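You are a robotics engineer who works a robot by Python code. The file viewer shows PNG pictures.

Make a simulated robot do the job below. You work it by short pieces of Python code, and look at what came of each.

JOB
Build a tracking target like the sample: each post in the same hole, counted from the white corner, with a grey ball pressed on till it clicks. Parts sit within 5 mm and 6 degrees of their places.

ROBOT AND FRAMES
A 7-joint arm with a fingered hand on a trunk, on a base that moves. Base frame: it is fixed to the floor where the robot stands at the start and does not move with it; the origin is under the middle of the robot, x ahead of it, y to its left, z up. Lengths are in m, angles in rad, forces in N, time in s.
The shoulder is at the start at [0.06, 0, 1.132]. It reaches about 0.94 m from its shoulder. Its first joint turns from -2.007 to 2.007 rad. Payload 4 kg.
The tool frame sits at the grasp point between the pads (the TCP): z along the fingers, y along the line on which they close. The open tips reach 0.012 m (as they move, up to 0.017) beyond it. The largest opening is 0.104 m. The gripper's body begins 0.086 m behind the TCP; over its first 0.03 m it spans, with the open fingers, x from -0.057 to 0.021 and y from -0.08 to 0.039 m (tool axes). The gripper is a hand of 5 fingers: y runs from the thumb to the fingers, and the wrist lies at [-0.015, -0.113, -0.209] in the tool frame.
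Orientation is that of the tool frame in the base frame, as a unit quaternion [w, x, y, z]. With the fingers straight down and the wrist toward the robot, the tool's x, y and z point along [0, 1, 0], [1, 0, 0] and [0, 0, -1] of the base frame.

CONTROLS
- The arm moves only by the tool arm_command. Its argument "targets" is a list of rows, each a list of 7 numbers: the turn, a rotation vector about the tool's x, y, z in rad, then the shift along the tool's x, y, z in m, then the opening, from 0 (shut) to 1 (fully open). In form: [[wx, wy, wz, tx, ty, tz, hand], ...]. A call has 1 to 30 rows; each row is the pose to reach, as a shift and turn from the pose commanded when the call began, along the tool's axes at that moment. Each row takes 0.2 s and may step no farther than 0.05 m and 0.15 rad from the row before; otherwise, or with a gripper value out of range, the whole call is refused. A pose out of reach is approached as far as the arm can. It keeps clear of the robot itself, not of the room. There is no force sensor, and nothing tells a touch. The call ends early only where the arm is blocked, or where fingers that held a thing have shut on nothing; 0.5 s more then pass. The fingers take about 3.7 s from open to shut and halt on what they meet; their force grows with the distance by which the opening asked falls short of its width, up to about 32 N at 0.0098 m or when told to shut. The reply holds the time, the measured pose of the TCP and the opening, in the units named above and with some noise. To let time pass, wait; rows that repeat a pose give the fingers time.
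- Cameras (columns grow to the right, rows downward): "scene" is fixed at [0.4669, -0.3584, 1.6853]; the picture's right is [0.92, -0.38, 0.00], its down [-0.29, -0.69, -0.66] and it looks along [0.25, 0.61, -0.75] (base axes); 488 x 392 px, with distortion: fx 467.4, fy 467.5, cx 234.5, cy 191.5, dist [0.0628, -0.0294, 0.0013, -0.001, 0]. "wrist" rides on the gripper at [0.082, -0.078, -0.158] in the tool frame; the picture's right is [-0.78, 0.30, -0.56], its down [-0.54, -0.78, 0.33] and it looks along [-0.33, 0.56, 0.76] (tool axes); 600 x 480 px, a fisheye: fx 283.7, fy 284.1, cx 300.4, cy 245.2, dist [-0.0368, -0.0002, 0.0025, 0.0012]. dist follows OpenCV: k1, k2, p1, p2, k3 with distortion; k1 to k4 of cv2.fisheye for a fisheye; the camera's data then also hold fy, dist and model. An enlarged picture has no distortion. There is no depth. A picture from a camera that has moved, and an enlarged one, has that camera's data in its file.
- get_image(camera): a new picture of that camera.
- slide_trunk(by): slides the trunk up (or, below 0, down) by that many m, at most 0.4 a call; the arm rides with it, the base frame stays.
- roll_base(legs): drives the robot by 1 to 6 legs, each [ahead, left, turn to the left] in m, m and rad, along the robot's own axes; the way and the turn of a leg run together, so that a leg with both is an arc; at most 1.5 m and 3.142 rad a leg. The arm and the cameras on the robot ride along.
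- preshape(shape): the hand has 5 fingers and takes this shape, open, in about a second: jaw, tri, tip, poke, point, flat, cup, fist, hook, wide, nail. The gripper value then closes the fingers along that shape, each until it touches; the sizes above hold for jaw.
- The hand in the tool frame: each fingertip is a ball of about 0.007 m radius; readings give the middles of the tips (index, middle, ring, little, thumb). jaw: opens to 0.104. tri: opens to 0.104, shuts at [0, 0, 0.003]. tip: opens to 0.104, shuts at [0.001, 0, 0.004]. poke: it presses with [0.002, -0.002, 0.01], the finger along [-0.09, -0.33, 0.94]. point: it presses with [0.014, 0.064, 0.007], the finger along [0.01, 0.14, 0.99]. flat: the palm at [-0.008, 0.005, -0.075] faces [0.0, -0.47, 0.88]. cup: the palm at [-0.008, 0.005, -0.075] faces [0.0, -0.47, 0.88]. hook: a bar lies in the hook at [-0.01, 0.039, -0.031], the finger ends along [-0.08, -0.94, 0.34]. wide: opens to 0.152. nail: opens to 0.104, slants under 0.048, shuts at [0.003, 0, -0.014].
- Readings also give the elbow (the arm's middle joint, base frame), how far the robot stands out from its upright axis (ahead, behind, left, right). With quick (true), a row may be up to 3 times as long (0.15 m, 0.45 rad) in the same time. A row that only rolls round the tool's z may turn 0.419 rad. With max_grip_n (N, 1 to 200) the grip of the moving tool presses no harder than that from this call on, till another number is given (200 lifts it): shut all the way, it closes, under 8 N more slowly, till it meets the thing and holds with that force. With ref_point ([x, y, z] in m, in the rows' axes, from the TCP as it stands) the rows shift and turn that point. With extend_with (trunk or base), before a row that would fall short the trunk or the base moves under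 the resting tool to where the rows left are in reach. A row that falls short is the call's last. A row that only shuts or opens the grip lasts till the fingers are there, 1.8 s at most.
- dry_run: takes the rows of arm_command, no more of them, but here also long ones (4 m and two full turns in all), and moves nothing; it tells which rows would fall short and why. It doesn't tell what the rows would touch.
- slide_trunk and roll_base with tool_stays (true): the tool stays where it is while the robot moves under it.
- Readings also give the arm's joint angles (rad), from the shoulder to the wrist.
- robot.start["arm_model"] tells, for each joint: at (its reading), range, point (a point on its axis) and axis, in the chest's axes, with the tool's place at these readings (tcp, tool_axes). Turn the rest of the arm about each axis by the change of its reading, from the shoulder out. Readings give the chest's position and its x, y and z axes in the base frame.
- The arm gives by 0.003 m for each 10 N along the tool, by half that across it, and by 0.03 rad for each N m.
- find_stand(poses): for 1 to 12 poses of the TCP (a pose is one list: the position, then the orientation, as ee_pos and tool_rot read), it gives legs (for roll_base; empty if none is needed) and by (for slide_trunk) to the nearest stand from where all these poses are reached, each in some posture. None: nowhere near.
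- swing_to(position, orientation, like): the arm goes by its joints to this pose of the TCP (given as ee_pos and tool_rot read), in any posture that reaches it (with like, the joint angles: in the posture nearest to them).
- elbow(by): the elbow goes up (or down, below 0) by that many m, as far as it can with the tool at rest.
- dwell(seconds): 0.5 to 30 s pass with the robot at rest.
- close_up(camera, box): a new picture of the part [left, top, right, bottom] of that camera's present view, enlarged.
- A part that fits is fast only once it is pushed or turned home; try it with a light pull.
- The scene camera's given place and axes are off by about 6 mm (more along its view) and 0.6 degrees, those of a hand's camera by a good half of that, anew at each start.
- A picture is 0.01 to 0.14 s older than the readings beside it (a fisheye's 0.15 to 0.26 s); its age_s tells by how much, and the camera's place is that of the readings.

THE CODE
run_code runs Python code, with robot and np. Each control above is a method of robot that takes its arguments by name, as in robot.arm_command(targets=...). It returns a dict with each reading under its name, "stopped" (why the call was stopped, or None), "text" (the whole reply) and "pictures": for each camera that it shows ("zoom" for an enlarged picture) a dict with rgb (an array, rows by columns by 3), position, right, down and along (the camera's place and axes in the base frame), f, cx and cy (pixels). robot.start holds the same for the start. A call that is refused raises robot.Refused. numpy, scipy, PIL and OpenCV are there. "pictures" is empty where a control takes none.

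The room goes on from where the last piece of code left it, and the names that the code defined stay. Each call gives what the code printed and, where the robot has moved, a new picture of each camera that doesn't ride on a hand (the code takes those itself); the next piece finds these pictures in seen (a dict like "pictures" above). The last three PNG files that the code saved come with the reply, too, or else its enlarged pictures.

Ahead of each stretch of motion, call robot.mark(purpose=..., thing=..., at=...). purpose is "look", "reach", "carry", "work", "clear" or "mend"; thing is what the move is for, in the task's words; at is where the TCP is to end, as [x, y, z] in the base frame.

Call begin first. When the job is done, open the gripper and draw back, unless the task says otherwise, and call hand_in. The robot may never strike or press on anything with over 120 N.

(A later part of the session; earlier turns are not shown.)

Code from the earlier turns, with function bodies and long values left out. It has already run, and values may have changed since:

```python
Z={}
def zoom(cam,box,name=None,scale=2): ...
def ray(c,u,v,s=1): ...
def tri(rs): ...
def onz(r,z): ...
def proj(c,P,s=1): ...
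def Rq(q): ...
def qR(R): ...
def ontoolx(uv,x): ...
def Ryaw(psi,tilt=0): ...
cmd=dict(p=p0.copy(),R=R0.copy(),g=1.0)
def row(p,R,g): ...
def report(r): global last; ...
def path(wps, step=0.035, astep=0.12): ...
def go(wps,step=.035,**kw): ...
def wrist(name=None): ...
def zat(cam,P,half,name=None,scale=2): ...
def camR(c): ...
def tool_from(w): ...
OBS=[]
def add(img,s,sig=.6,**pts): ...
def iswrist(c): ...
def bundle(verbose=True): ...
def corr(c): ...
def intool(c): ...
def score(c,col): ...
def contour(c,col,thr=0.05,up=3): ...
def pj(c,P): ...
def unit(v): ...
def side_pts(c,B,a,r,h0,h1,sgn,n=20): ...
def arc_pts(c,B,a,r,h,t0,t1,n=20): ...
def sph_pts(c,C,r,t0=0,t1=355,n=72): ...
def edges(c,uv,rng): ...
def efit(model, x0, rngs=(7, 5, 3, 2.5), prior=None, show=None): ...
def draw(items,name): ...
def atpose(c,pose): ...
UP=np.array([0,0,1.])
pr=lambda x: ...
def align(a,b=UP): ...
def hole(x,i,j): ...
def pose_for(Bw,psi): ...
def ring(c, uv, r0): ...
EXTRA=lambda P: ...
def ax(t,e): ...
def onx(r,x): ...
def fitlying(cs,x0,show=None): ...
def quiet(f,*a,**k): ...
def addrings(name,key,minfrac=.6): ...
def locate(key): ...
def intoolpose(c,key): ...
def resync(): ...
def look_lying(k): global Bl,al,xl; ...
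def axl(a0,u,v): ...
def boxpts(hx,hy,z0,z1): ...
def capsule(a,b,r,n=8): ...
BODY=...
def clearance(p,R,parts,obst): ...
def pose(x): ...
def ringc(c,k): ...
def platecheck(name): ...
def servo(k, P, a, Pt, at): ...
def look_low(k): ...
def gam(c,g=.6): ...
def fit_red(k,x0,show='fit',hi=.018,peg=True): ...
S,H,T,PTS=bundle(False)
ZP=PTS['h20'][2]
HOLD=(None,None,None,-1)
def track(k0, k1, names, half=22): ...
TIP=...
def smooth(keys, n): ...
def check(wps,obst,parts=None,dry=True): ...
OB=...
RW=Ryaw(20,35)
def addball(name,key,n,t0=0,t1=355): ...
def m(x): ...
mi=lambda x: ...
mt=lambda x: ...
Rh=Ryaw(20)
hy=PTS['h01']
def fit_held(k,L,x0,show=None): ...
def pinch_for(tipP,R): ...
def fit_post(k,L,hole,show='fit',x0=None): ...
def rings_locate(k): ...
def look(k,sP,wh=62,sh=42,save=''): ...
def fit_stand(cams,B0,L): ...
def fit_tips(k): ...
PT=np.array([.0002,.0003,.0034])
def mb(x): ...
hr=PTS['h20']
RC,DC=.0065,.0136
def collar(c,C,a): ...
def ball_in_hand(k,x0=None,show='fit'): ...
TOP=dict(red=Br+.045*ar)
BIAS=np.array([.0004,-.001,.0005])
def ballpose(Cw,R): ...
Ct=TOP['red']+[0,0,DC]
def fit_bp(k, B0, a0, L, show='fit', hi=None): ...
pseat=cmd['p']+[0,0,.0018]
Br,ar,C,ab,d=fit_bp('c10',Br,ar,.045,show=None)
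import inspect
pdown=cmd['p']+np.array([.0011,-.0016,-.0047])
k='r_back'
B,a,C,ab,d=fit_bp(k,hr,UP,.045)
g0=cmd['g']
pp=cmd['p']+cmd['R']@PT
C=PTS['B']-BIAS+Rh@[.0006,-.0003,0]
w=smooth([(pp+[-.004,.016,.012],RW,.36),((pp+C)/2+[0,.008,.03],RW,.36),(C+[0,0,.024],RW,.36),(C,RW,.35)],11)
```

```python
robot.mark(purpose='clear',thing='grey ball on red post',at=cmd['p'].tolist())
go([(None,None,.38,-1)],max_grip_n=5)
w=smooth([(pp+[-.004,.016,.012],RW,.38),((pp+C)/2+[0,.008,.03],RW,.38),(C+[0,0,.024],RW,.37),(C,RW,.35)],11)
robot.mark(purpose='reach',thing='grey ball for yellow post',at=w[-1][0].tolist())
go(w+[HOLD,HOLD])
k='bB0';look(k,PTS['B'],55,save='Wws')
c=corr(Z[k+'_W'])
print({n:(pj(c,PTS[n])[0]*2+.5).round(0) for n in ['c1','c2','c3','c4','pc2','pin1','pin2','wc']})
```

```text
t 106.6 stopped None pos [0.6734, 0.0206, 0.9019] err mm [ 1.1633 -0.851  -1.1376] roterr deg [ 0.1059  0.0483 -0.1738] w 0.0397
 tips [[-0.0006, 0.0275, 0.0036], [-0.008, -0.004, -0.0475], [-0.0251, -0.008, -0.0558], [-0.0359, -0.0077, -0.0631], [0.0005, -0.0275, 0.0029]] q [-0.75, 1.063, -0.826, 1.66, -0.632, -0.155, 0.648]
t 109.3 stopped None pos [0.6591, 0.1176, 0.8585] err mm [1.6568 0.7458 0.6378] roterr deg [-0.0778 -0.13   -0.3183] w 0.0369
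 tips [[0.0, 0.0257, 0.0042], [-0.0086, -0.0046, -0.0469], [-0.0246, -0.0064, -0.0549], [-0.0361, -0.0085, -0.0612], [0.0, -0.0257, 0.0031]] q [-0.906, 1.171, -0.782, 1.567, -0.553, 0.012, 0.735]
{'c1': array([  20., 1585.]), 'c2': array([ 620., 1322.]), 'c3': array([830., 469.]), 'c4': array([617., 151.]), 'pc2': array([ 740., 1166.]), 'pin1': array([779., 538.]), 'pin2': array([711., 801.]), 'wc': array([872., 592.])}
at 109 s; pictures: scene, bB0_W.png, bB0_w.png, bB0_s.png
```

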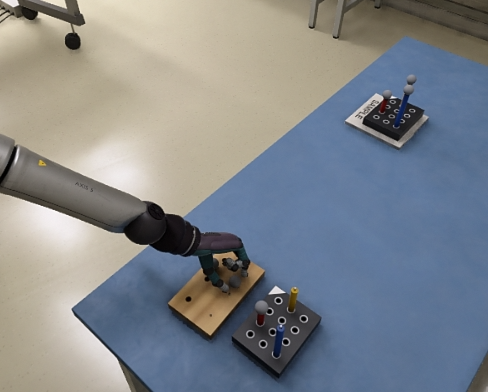

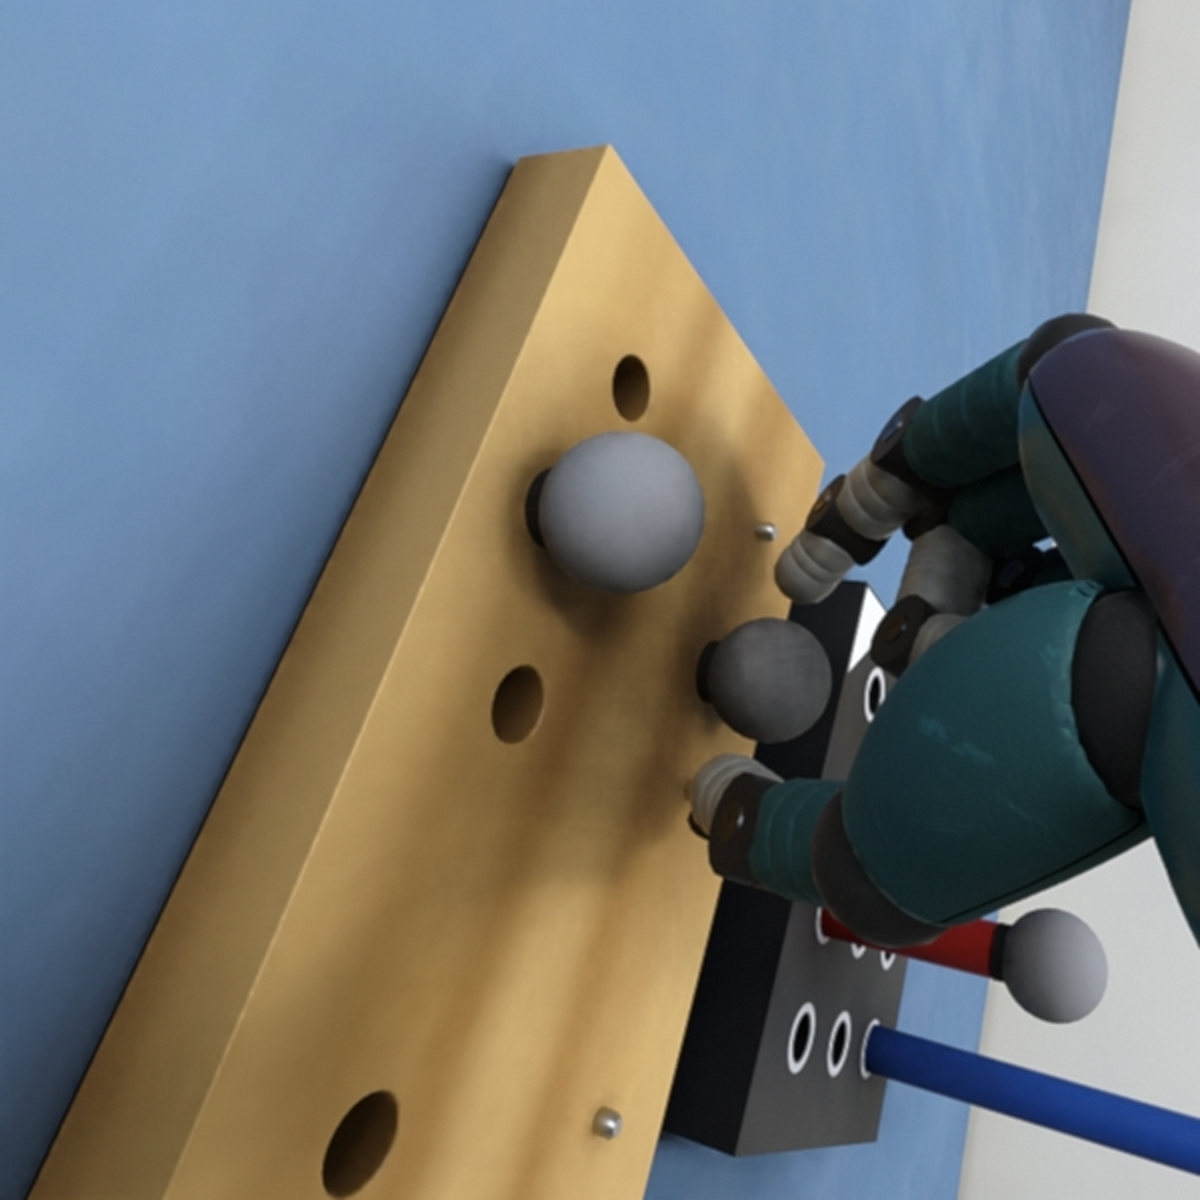

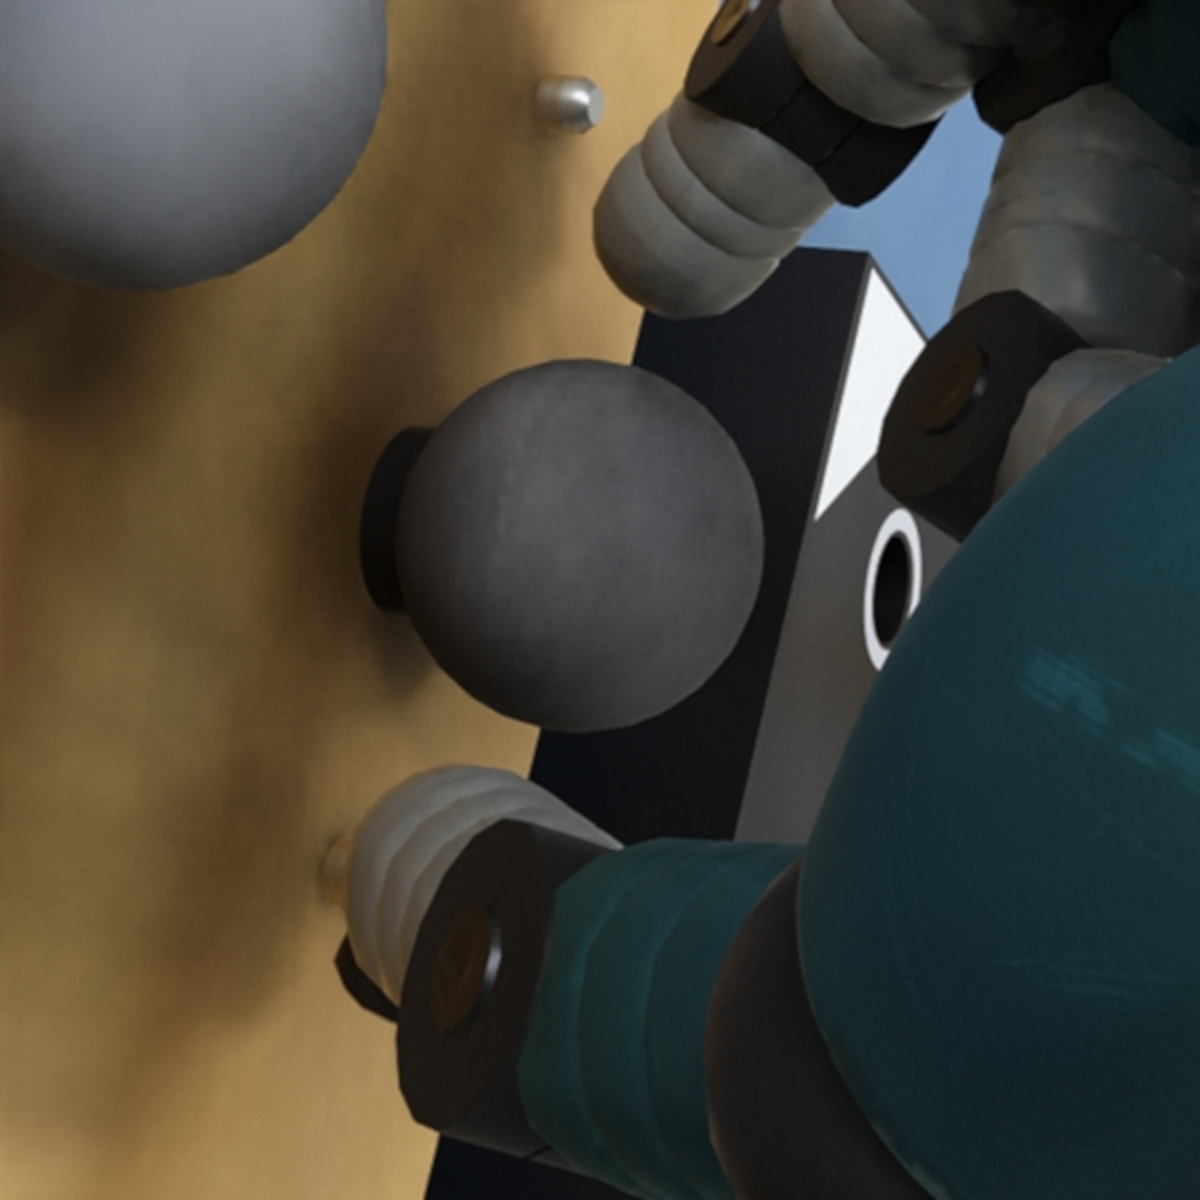

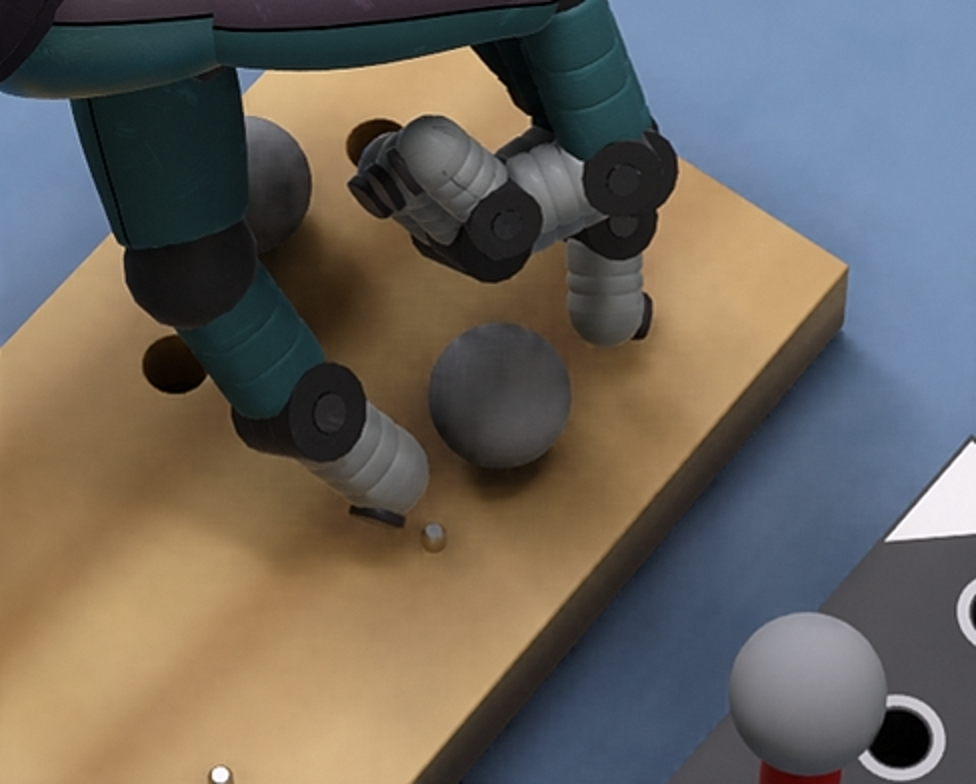

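```python
add(k+'_W',2,.5,c4=(610,145),c3=(825,462),h30=(802,1038),h31=(839,1044),pc2=(736,1156))
locate(k)
addball(k+'_W',k,'A',-130,130);addball(k+'_w',k,'B',-130,130)
locate(k)
xi,xt,dr=fit_tips(k);draw(dr,'fit')
p,R=T[k]
print('ball - mid tips (Rh)',Rh.T@(PTS['B']-(xi+xt)/2)*1e3,'ball - PT',Rh.T@(PTS['B']-(p+R@PT))*1e3)
```

```text
locate bB0 vs reading [-0.9381 -1.1044  1.5742] [ 0.0018 -0.0045 -0.0455] rms 0.82 vs cmd [ 0.6716 -0.2699  1.1113]
bB0_W A [ 0.1744  0.0441 12.4933]
bB0_w B [ 0.0695  0.0913 12.4943]
locate bB0 vs reading [-0.8744 -1.0653  1.6297] [-0.0091  0.0095 -0.0748] rms 0.78 vs cmd [ 0.7353 -0.2308  1.1668]
index [0.0003 0.0257 0.0043] thumb [ 0.0003 -0.0252  0.0031]
ball - mid tips (Rh) [-1.1142 -0.2488  0.3635] ball - PT [-1.2024 -0.2699  0.6696]
at 109 s; pictures: fit.png
```

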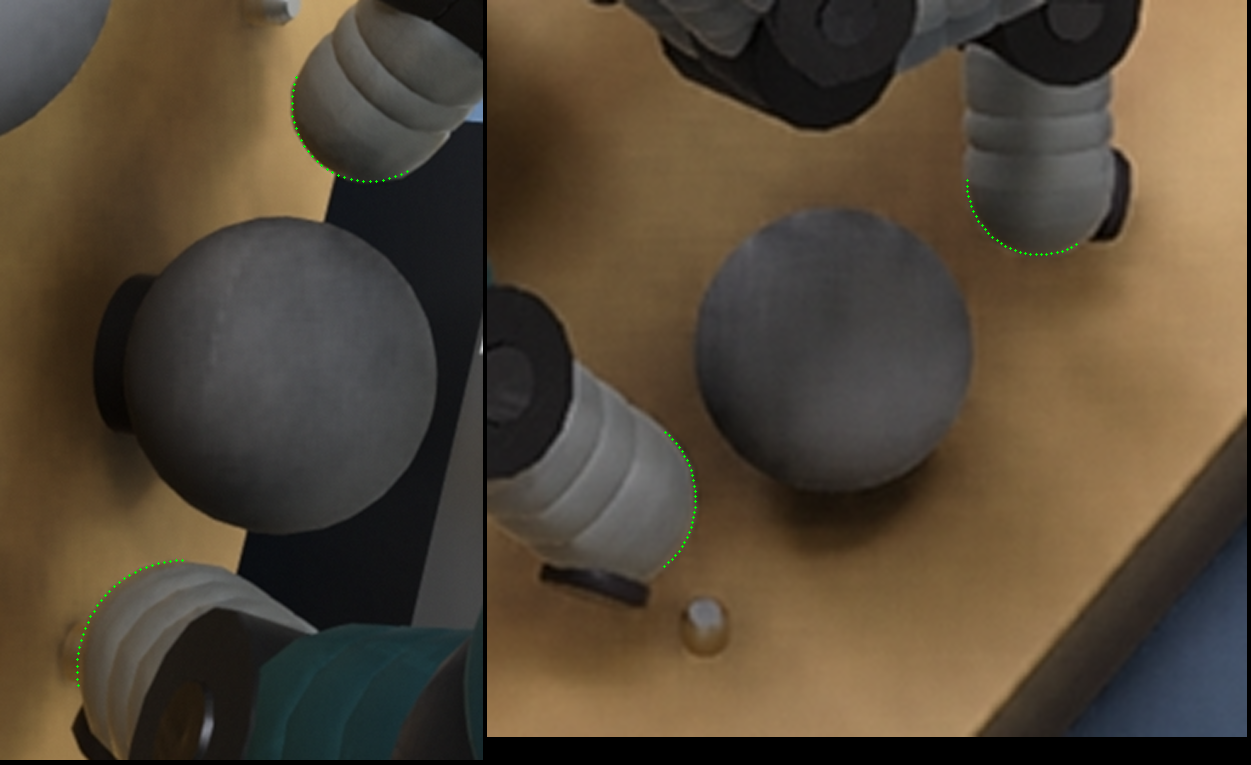

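```python
pg=cmd['p']+Rh@[-.0011,-.00025,.0002]
robot.mark(purpose='reach',thing='grey ball for yellow post',at=pg.tolist())
go([(pg,None,.29,-2),(None,None,0),HOLD],max_grip_n=5)
robot.mark(purpose='carry',thing='grey ball for yellow post',at=(hy+[0,0,.075+DC+.003]).tolist())
go([(pg+[0,0,.004],None,None,-2),HOLD,HOLD])
k='bB1';look(k,PTS['B']+[0,0,.004],55,save='ws');xc=ball_in_hand(k)
```

```text
t 111.4 stopped None pos [0.6595, 0.1142, 0.8565] err mm [ 1.9155 -1.5351 -1.1622] roterr deg [-0.0778 -0.13   -0.3183] w 0.0188
 tips [[-0.0001, 0.0157, 0.0035], [-0.0092, -0.0035, -0.0539], [-0.0253, -0.0066, -0.0622], [-0.0363, -0.0064, -0.0687], [0.0005, -0.0179, 0.0028]] q [-0.904, 1.175, -0.784, 1.569, -0.552, 0.007, 0.735]
t 112.3 stopped None pos [0.6586, 0.1158, 0.8612] err mm [ 1.0155  0.0649 -0.4622] roterr deg [-0.0778 -0.13   -0.3183] w 0.0188
 tips [[-0.0001, 0.0157, 0.0035], [-0.0074, -0.0036, -0.0572], [-0.0256, -0.0062, -0.0642], [-0.0369, -0.0063, -0.0709], [0.0005, -0.0179, 0.0028]] q [-0.902, 1.162, -0.78, 1.571, -0.557, 0.012, 0.73]
fit [-0.0011 -0.0001  0.0019 -0.0079  0.0471] sd(1px) [ 0.1679  0.1703  0.3056 17.578  10.544 ] med 0.17 n 135
tilt in hand deg [-0.454   2.6996]
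at 112 s; pictures: scene, bB1_w.png, bB1_s.png, fit.png
```

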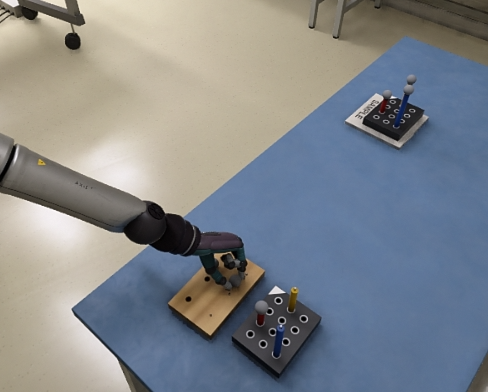

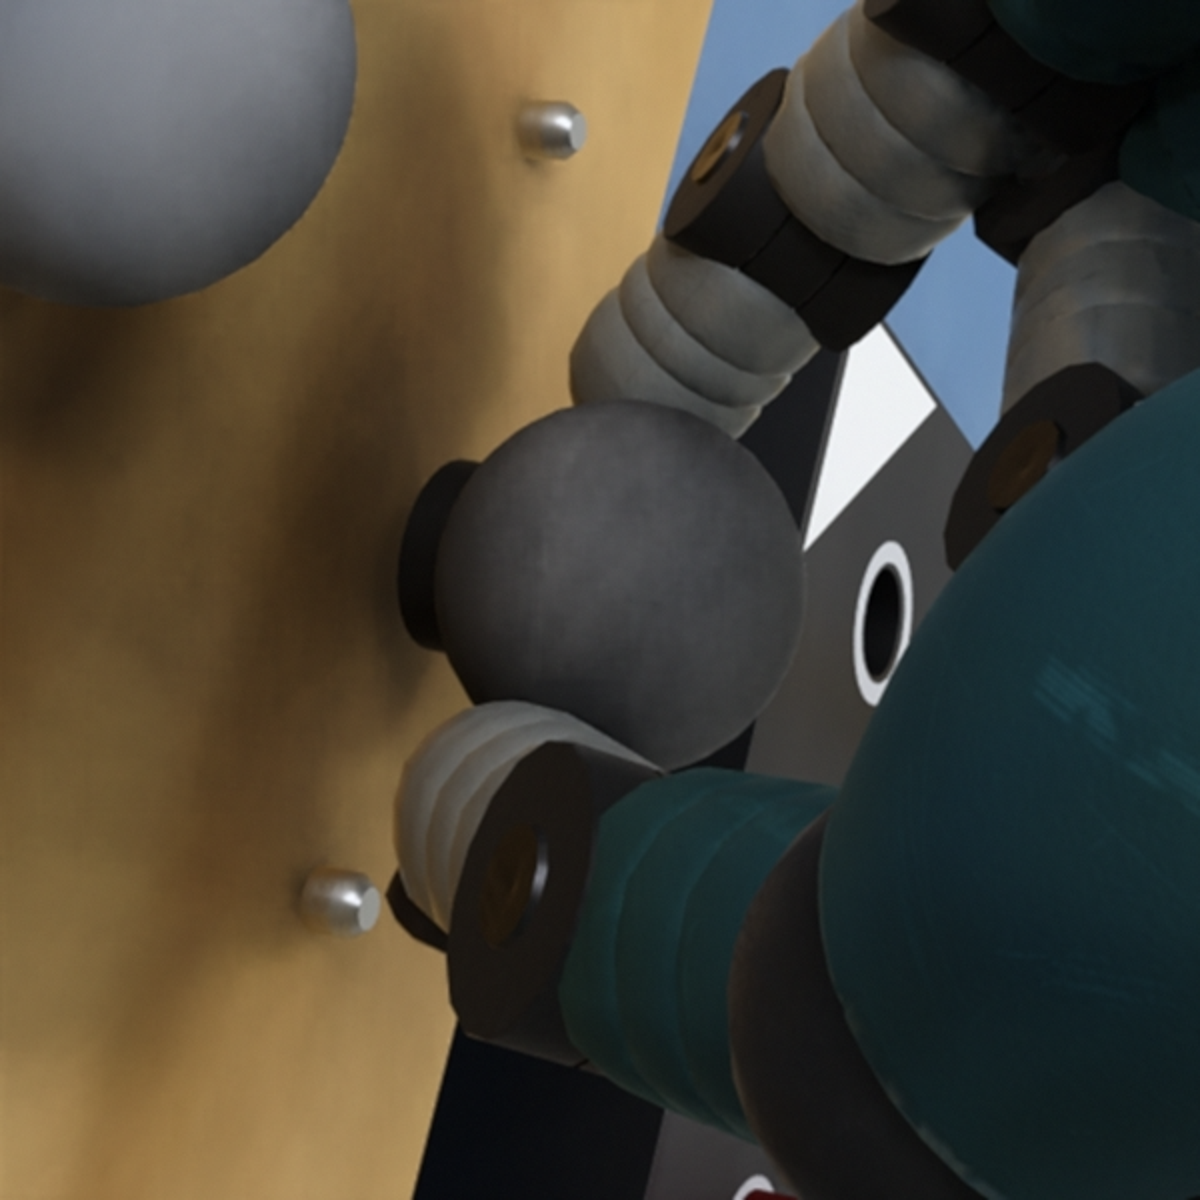

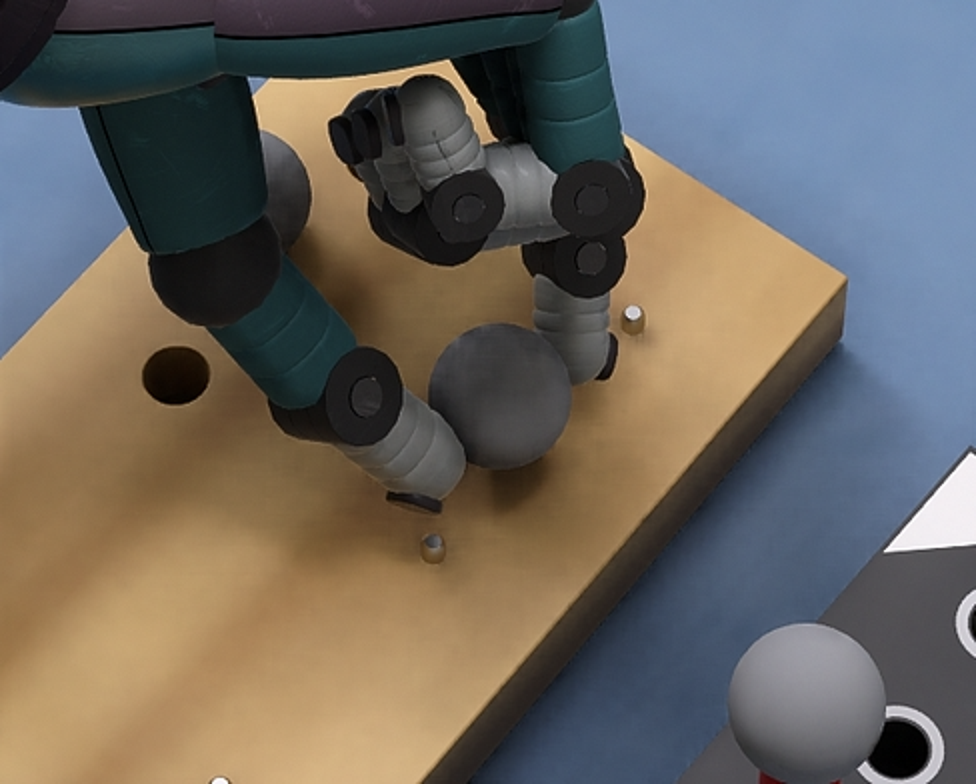

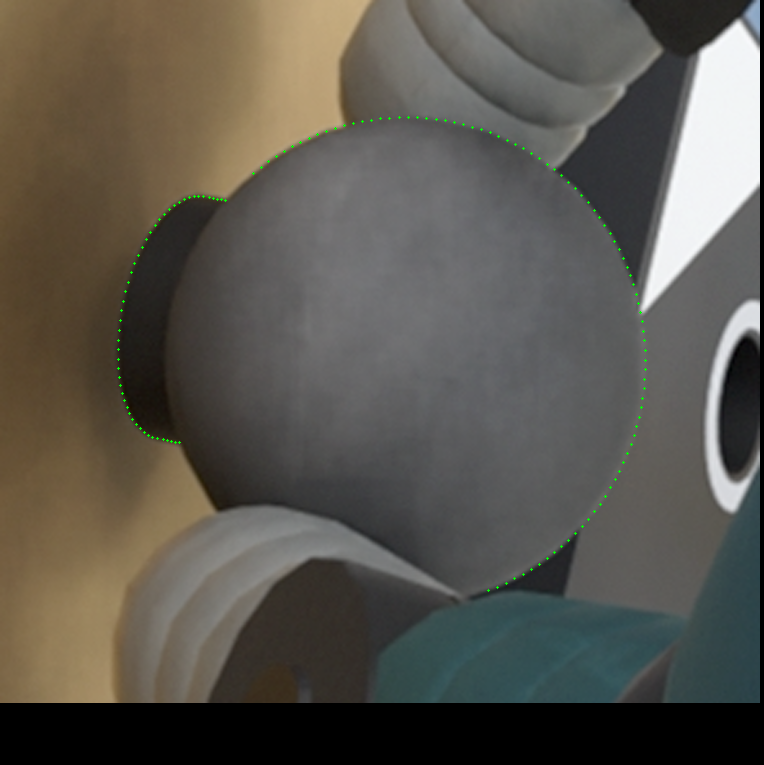

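```python
hb_=dict(C=xc[:3].copy(),a=axl(RW.T@UP,xc[3]*.5,xc[4]));Rp=align(RW@hb_['a'])@RW
Z['sY']=zoom('scene',[245,275,325,365]);gam(Z['sY'],.7)
B,a,dr=fit_stand([corr(Z['sY']),atpose(Z['r_back_W'],T['r_back'])],hy,.075);draw(dr,'fit')
print((B-hy)*1e3,np.degrees(a[:2]));TOP['yel']=B+.075*a;print(TOP)
Ct=TOP['yel']+[0,0,DC];C0=cmd['p']+cmd['R']@PT
w=smooth([(C0+[0,0,.02],RW,0),(ballpose((C0+Ct)/2*[1,1,0]+[0,0,Ct[2]+.008],Rp),Rp,0),(ballpose(Ct+[-.002,.003,.024],Rp),Rp,0),(ballpose(Ct+[0,0,.0115],Rp),Rp,0)],14)
check(w,{k:v for k,v in OB.items() if k!='B'})
for q in w: print((q[0]+q[1]@hb_['C']).round(4))
```

```text
fit [0.74   0.0213 0.8445 0.0013 0.0027] sd(1px) [0.1504 0.1552 0.3397 3.2625 3.9931] med 0.41 n 170
[ 0.2055 -0.0307 -0.6453] [0.0756 0.1565]
{'red': array([0.6729, 0.0194, 0.8902]), 'yel': array([0.7401, 0.0215, 0.9195])}
{'A': (37, 0), 'red': (33, 7), 'yel': (13, 13), 'blue': (56, 13), 'table': (32, 0)}
max step 0.014320577798136652 0.020783590056407727
every row is in reach
[0.6581 0.1139 0.8667]
[0.6581 0.1139 0.8744]
[0.6583 0.1136 0.8837]
[0.6619 0.1098 0.8955]
[0.6695 0.1013 0.9092]
[0.6799 0.0898 0.923 ]
[0.6913 0.0772 0.9346]
[0.7016 0.0659 0.9423]
[0.7135 0.0528 0.9483]
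[0.7254 0.0397 0.953 ]
[0.7341 0.0299 0.9559]
[0.7379 0.0252 0.9566]
[0.7392 0.0232 0.9512]
[0.7397 0.0225 0.9441]
at 112 s; pictures: scene, fit.png
```

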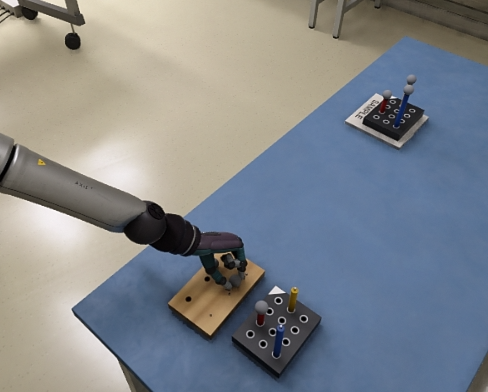

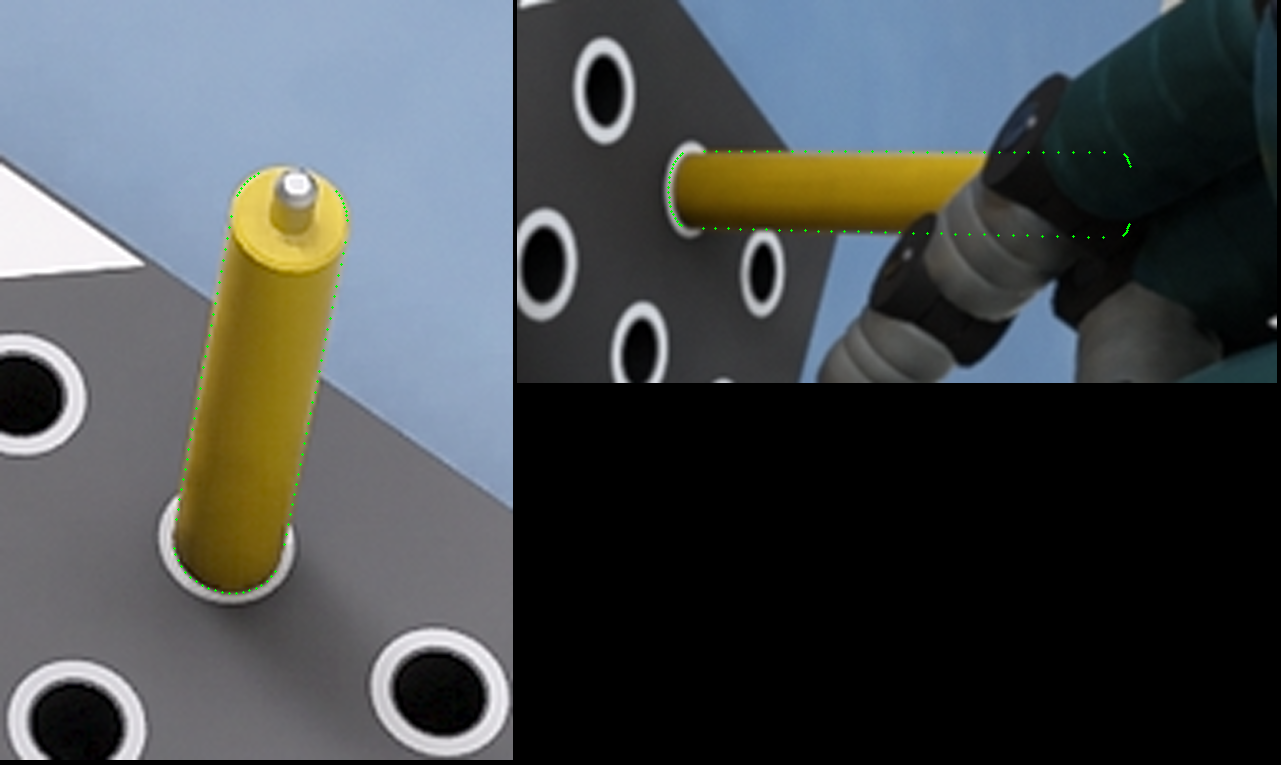

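```python
TOP['yel']=np.array([.7400,.0214,.9202]);Ct=TOP['yel']+[0,0,DC]
w=smooth([(C0+[0,0,.02],RW,0),(ballpose((C0+Ct)/2*[1,1,0]+[0,0,Ct[2]+.008],Rp),Rp,0),(ballpose(Ct+[-.002,.003,.023],Rp),Rp,0),(ballpose(Ct+[0,0,.0115],Rp),Rp,0)],14)
robot.mark(purpose='carry',thing='grey ball for yellow post',at=(w[-1][0]-[0,0,.0115]).tolist())
go(w+[HOLD,HOLD])
def look2(k,P,hole,save=''):
    look(k,P,55,save=save.replace('s',''))
    u,v=proj(corr(robot.start['pictures']['scene']),(P+hole)/2+[0,0,.006]);sh=42;v=min(v,392-sh*.8)
    Z[k+'_s']=zoom('scene',[int(u-sh),int(v-sh*.8),int(u+sh),int(v+sh*.8)],k+'_s' if 's' in save else None)
k='y0';look2(k,Ct+[0,0,-.003],hy,save='Ww');rings_locate(k);B,a,C,ab,d=fit_bp(k,hy,UP,.075)
```

```text
t 115.9 stopped None pos [0.7401, 0.0231, 0.9452] err mm [ 1.0163 -1.1954 -0.5125] roterr deg [ 0.2761 -0.1004 -0.2093] w 0.0188
 tips [[-0.0001, 0.0157, 0.0035], [-0.0074, -0.0036, -0.0572], [-0.0256, -0.0062, -0.0642], [-0.0369, -0.0063, -0.0709], [0.0005, -0.0179, 0.0028]] q [-0.38, 0.932, -0.356, 1.34, -0.649, 0.236, 0.286]
6 rings
locate y0 vs reading [-0.7326 -2.0944  0.5807] [-0.0084  0.0134 -0.023 ] rms 0.56 vs cmd [ 0.1002 -1.0006  0.679 ]
fit [ 0.7399  0.0212  0.9453 -0.0142  0.0032] sd(1px) [ 0.0526  0.0429  0.0366 12.2168 10.6035] med 0.27 n 233
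post lean [-0.4244  0.1654] foot z -2.69 | ball lean [-0.8131  0.1854] | socket - post top mm [ 0.5246  0.069  14.1814] | in tool [-1.1437  0.0178  2.1465]
at 116 s; pictures: scene, y0_W.png, y0_w.png, fit.png
```

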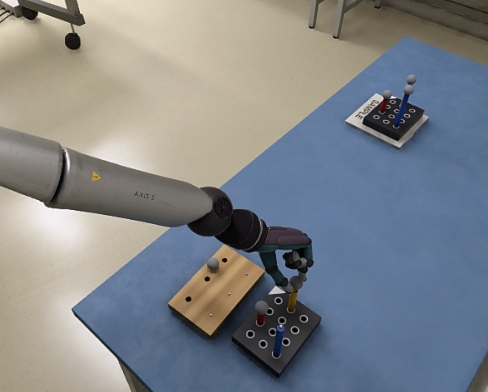

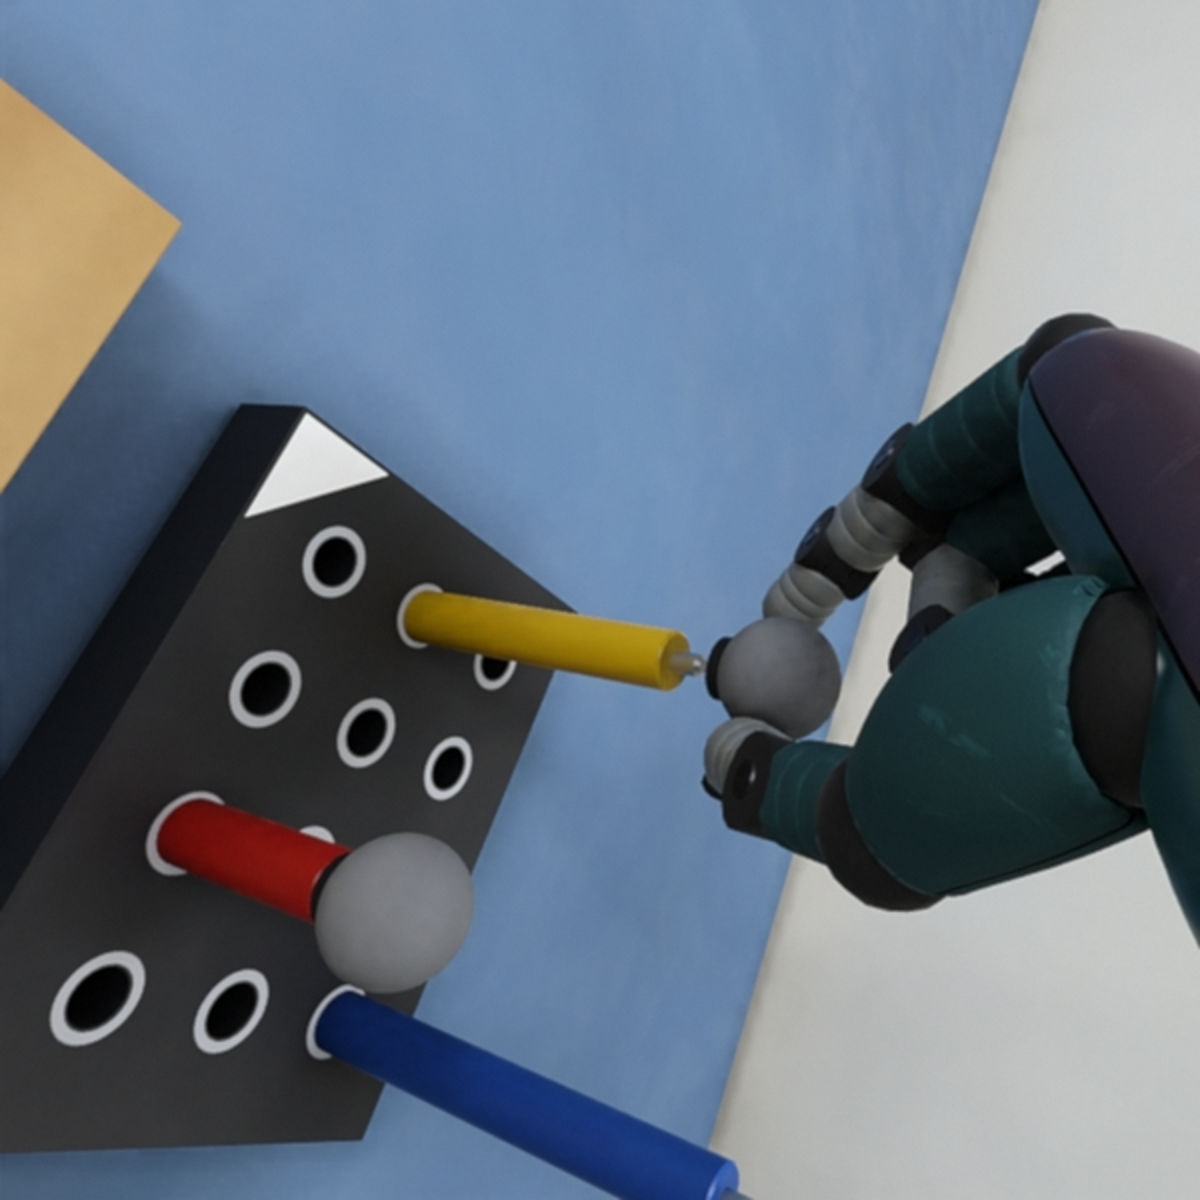

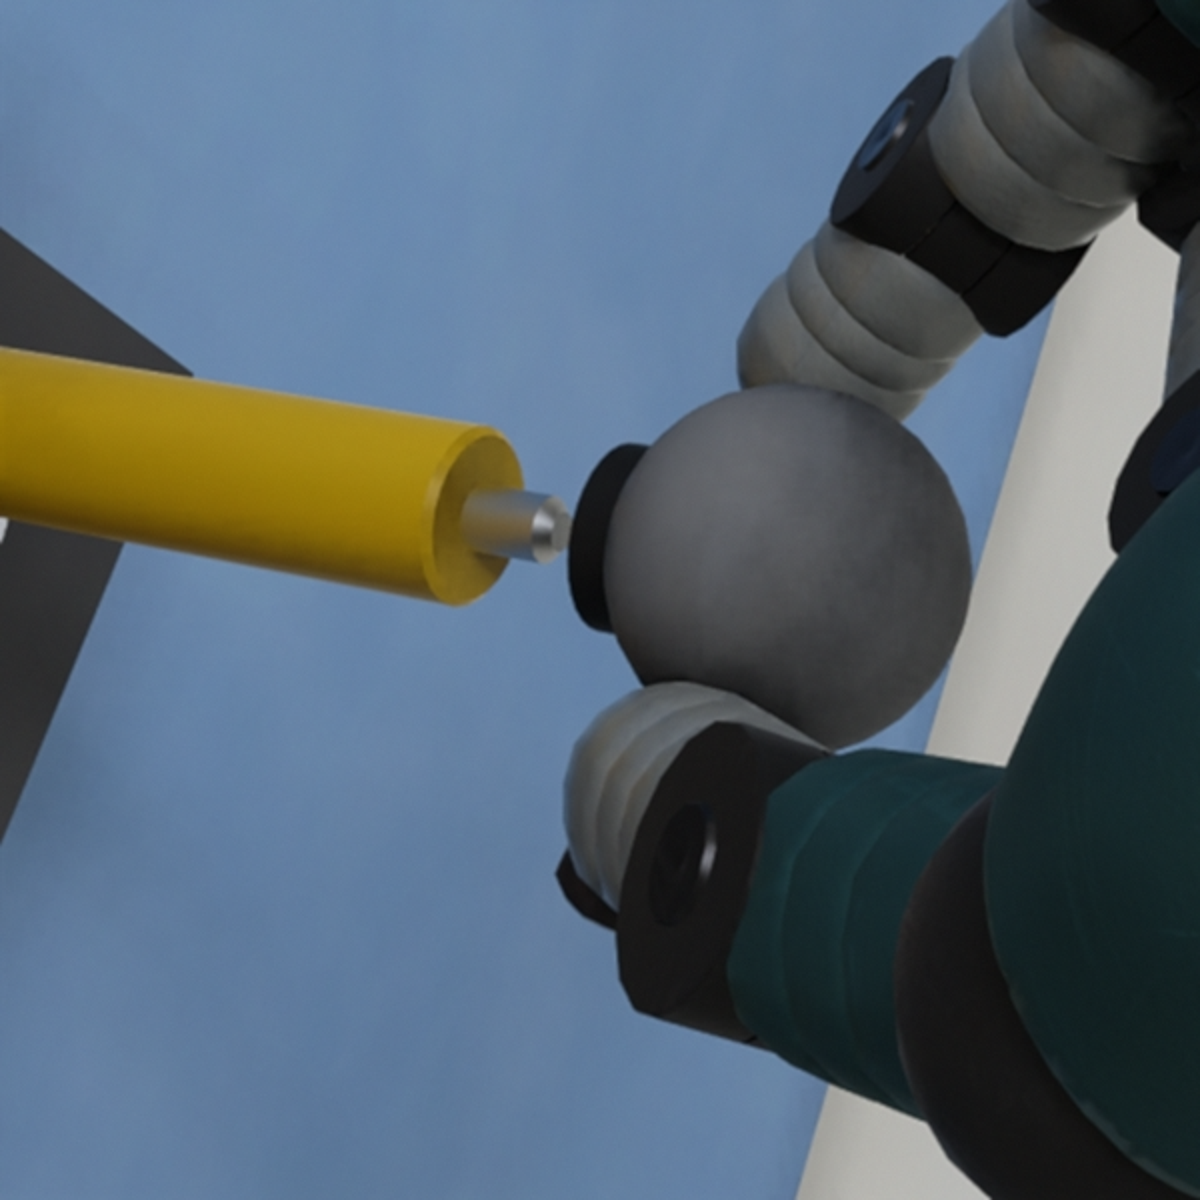

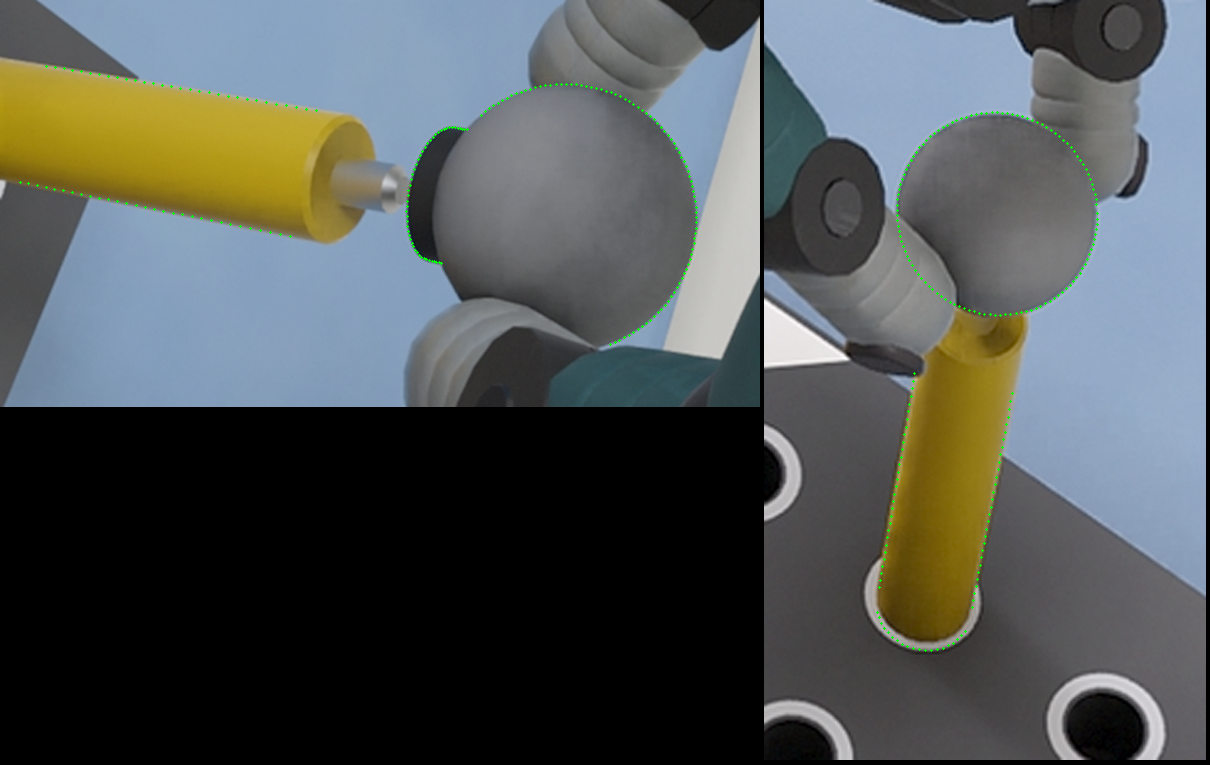

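```python
def fit_bp2(k,B0,L,show='fit',lock=False):
    gam(Z[k+'_w'],.7);gam(Z[k+'_s'],.7)
    cw=atpose(Z[k+'_w'],T[k]);cW=atpose(Z[k+'_W'],T[k]);cs=corr(Z[k+'_s']);p,R=T[k]
    def mp(x):
        B=np.array([x[0],x[1],ZP]);a=unit([x[2],x[3],1]);r=x[4]
        return [(cw,side_pts(cw,B,a,r,L-.030,L-.002,s,30)) for s in(1,-1)]+[(cW,side_pts(cW,B,a,r,.008,L-.01,s,20)) for s in(1,-1)]+[(cs,side_pts(cs,B,a,r,.012,L-.018,s,30)) for s in(1,-1)]
    xp=quiet(efit,mp,[*B0[:2],0,0,.0064]);B=np.array([*xp[:2],ZP]);a=unit([xp[2],xp[3],1])
    ab=R@hb_['a']
    if lock:
        mb=lambda x:[(cw,sph_pts(cw,x[:3],.01247,-130,70,90)),(cs,sph_pts(cs,x[:3],.01247,0,355,120))]
        xb=np.r_[quiet(efit,mb,p+R@hb_['C'],rngs=(12,8,5,4,3,2)),a[:2]]
    else:
        mb=lambda x:[(cw,sph_pts(cw,x[:3],.01247,-130,70,90)),(cs,sph_pts(cs,x[:3],.01247,0,355,120))]+collar(cw,x[:3],unit([x[3],x[4],1]))
        xb=quiet(efit,mb,[*(p+R@hb_['C']),ab[0],ab[1]],rngs=(8,5,4,3,2))
    C=xb[:3];ab=unit([xb[3],xb[4],1]);top=B+L*a
    if show: draw([i for i in mp(xp) if i[0] is not cW]+mb(xb)+[(c,arc_pts(c,B,a,.0058,L,0,350,24)) for c in(cw,cs)]+[(cs,arc_pts(cs,B,a,.0064,0,-70,70,12))],show)
    hb_.update(C=R.T@(C-p),a=R.T@ab);d=C-DC*ab-top
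    print('post lean',np.degrees(xp[2:4]),'foot',(B-B0)[:2]*1e3,'r',round(xp[4]*1e3,2),'| ball lean',np.degrees(xb[3:]),'| socket - post top mm',d*1e3,'| in tool',hb_['C']*1e3)
    return B,a,C,ab,d
B,a,C,ab,d=fit_bp2(k,hy,.075)
```

```text
post lean [-0.1174 -0.0458] foot [ 0.0472 -0.2386] r 6.41 | ball lean [-0.8202  0.188 ] | socket - post top mm [ 0.4242  0.1633 11.4908] | in tool [-1.1438  0.0178  2.1471]
at 116 s; pictures: fit.png
```

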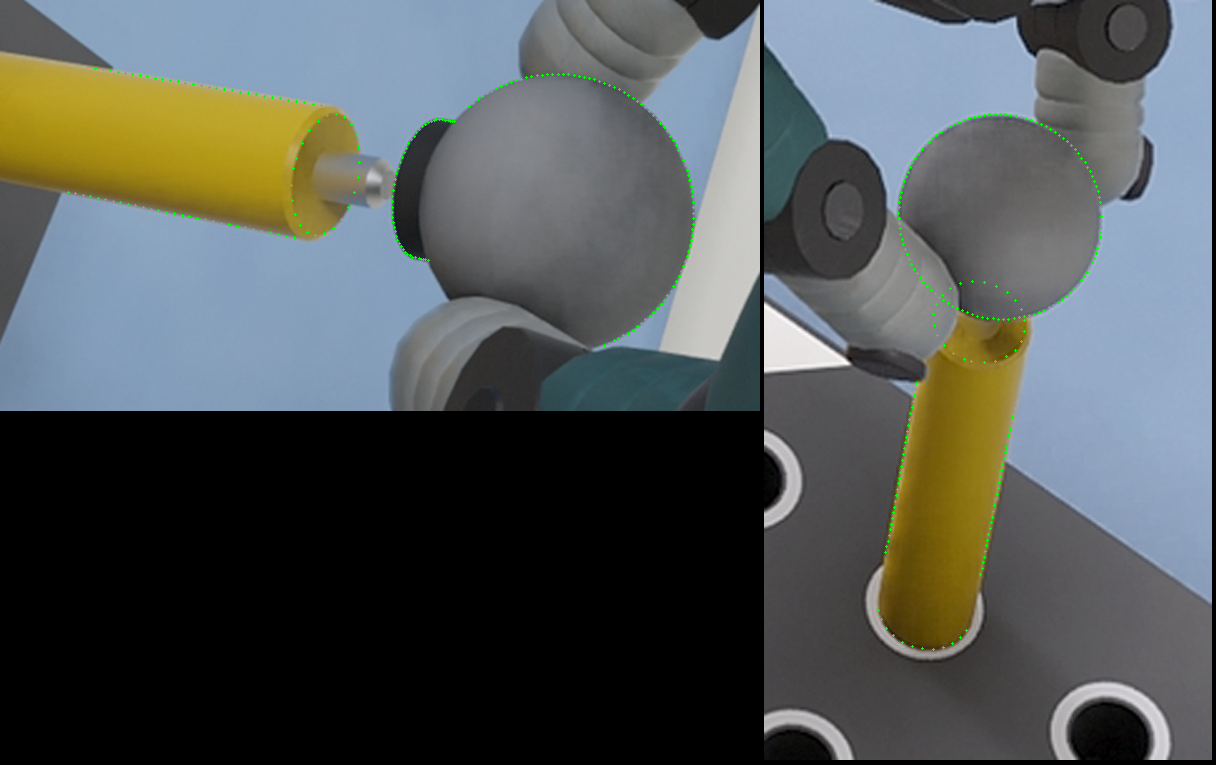

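```python
go([(cmd['p']-d+[0,0,.0070],None,None,-2),HOLD,HOLD])
k='y1';look2(k,Ct+[0,0,-.003],hy);rings_locate(k);B,a,C,ab,d=fit_bp2(k,hy,.075)
```

```text
t 116.7 stopped None pos [0.7402, 0.0237, 0.9426] err mm [ 1.5405 -0.4321  1.3783] roterr deg [ 0.2761 -0.1004 -0.2093] w 0.0188
 tips [[-0.0001, 0.0157, 0.0035], [-0.0074, -0.0036, -0.0572], [-0.0256, -0.0062, -0.0642], [-0.0369, -0.0063, -0.0709], [0.0005, -0.0179, 0.0028]] q [-0.382, 0.941, -0.361, 1.337, -0.649, 0.229, 0.291]
16 rings
locate y1 vs reading [-114.8656  190.1387  -59.7587] [-32.9265 -32.0968  -0.9329] rms 217.09 vs cmd [-112.9688  188.6376  -59.1578]
code15:21: RuntimeWarning: invalid value encountered in sqrt
  o=r*(w*r/D+sgn*s*np.sqrt(1-(r/D)**2))
post lean [5.5060e+08 6.8637e+08] foot [4388.5779 5995.1028] r 6.31 | ball lean [-41.0353  42.2831] | socket - post top mm [-4541.7669 -5871.5574    28.1402] | in tool [-1.2807  0.1741  2.3827]
at 117 s; pictures: scene, fit.png
```

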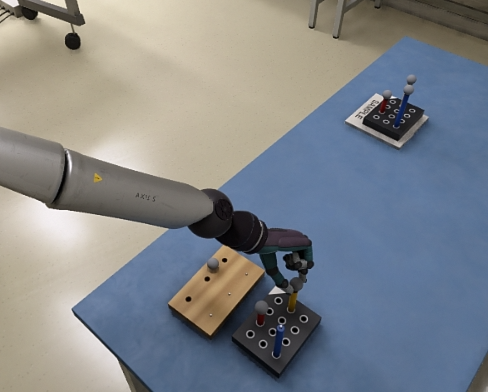

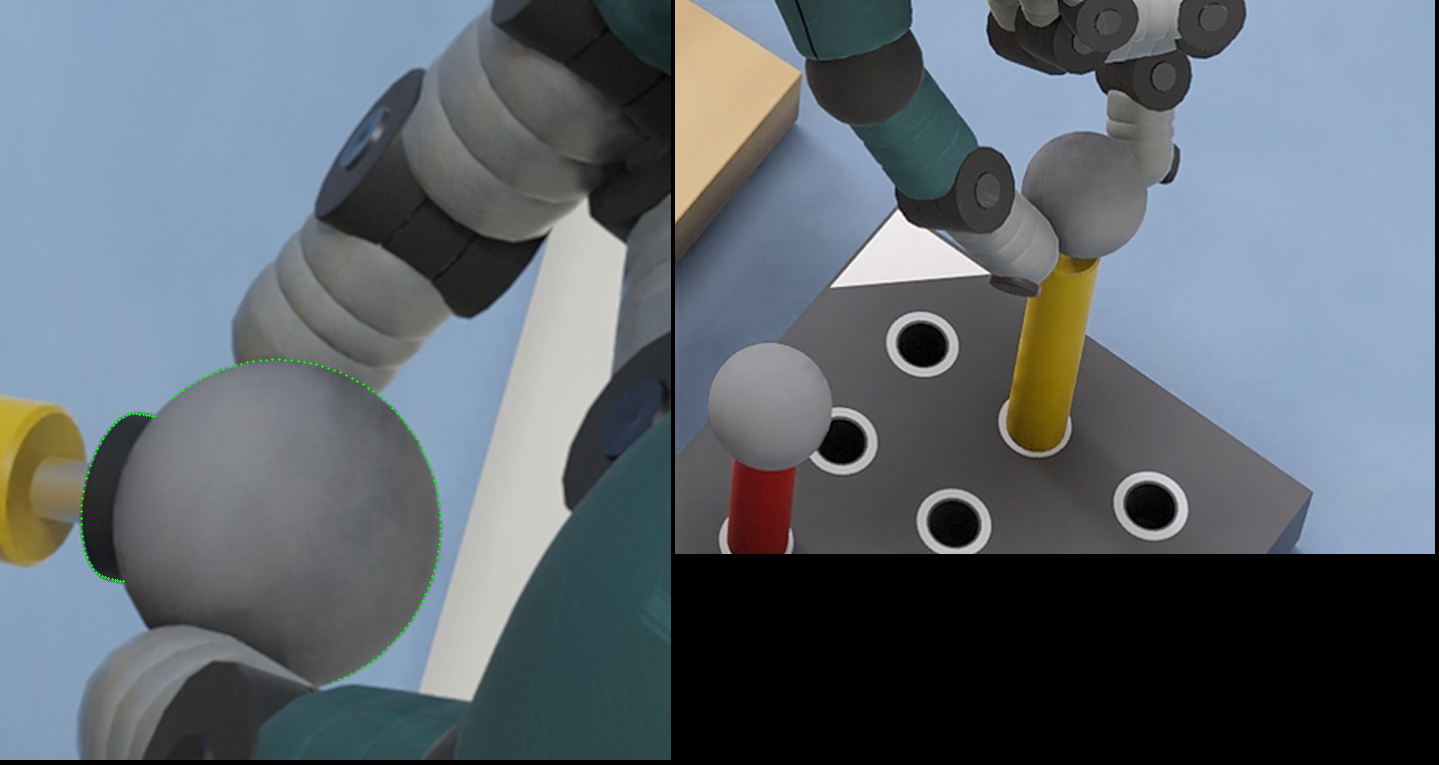

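```python
OBS[:]=[o for o in OBS if not o[0].startswith('y1_')]
quiet(fit_bp2,'y0',hy,.075,show=None)
k='BY1';look2(k,Ct+[0,0,-.003],hy);rings_locate(k);B,a,C,ab,d=fit_bp2(k,hy,.075)
```

```text
6 rings
locate BY1 vs reading [-0.8323  0.0824 -0.1393] [-0.0002 -0.0014 -0.0069] rms 0.24 vs cmd [ 1.0645 -1.4187  0.4616]
post lean [-0.0953 -0.0379] foot [ 0.0204 -0.2529] r 6.41 | ball lean [-0.2964  0.0375] | socket - post top mm [ 0.9041 -0.385   6.7734] | in tool [-1.167   0.0808  2.1663]
at 117 s; pictures: fit.png
```

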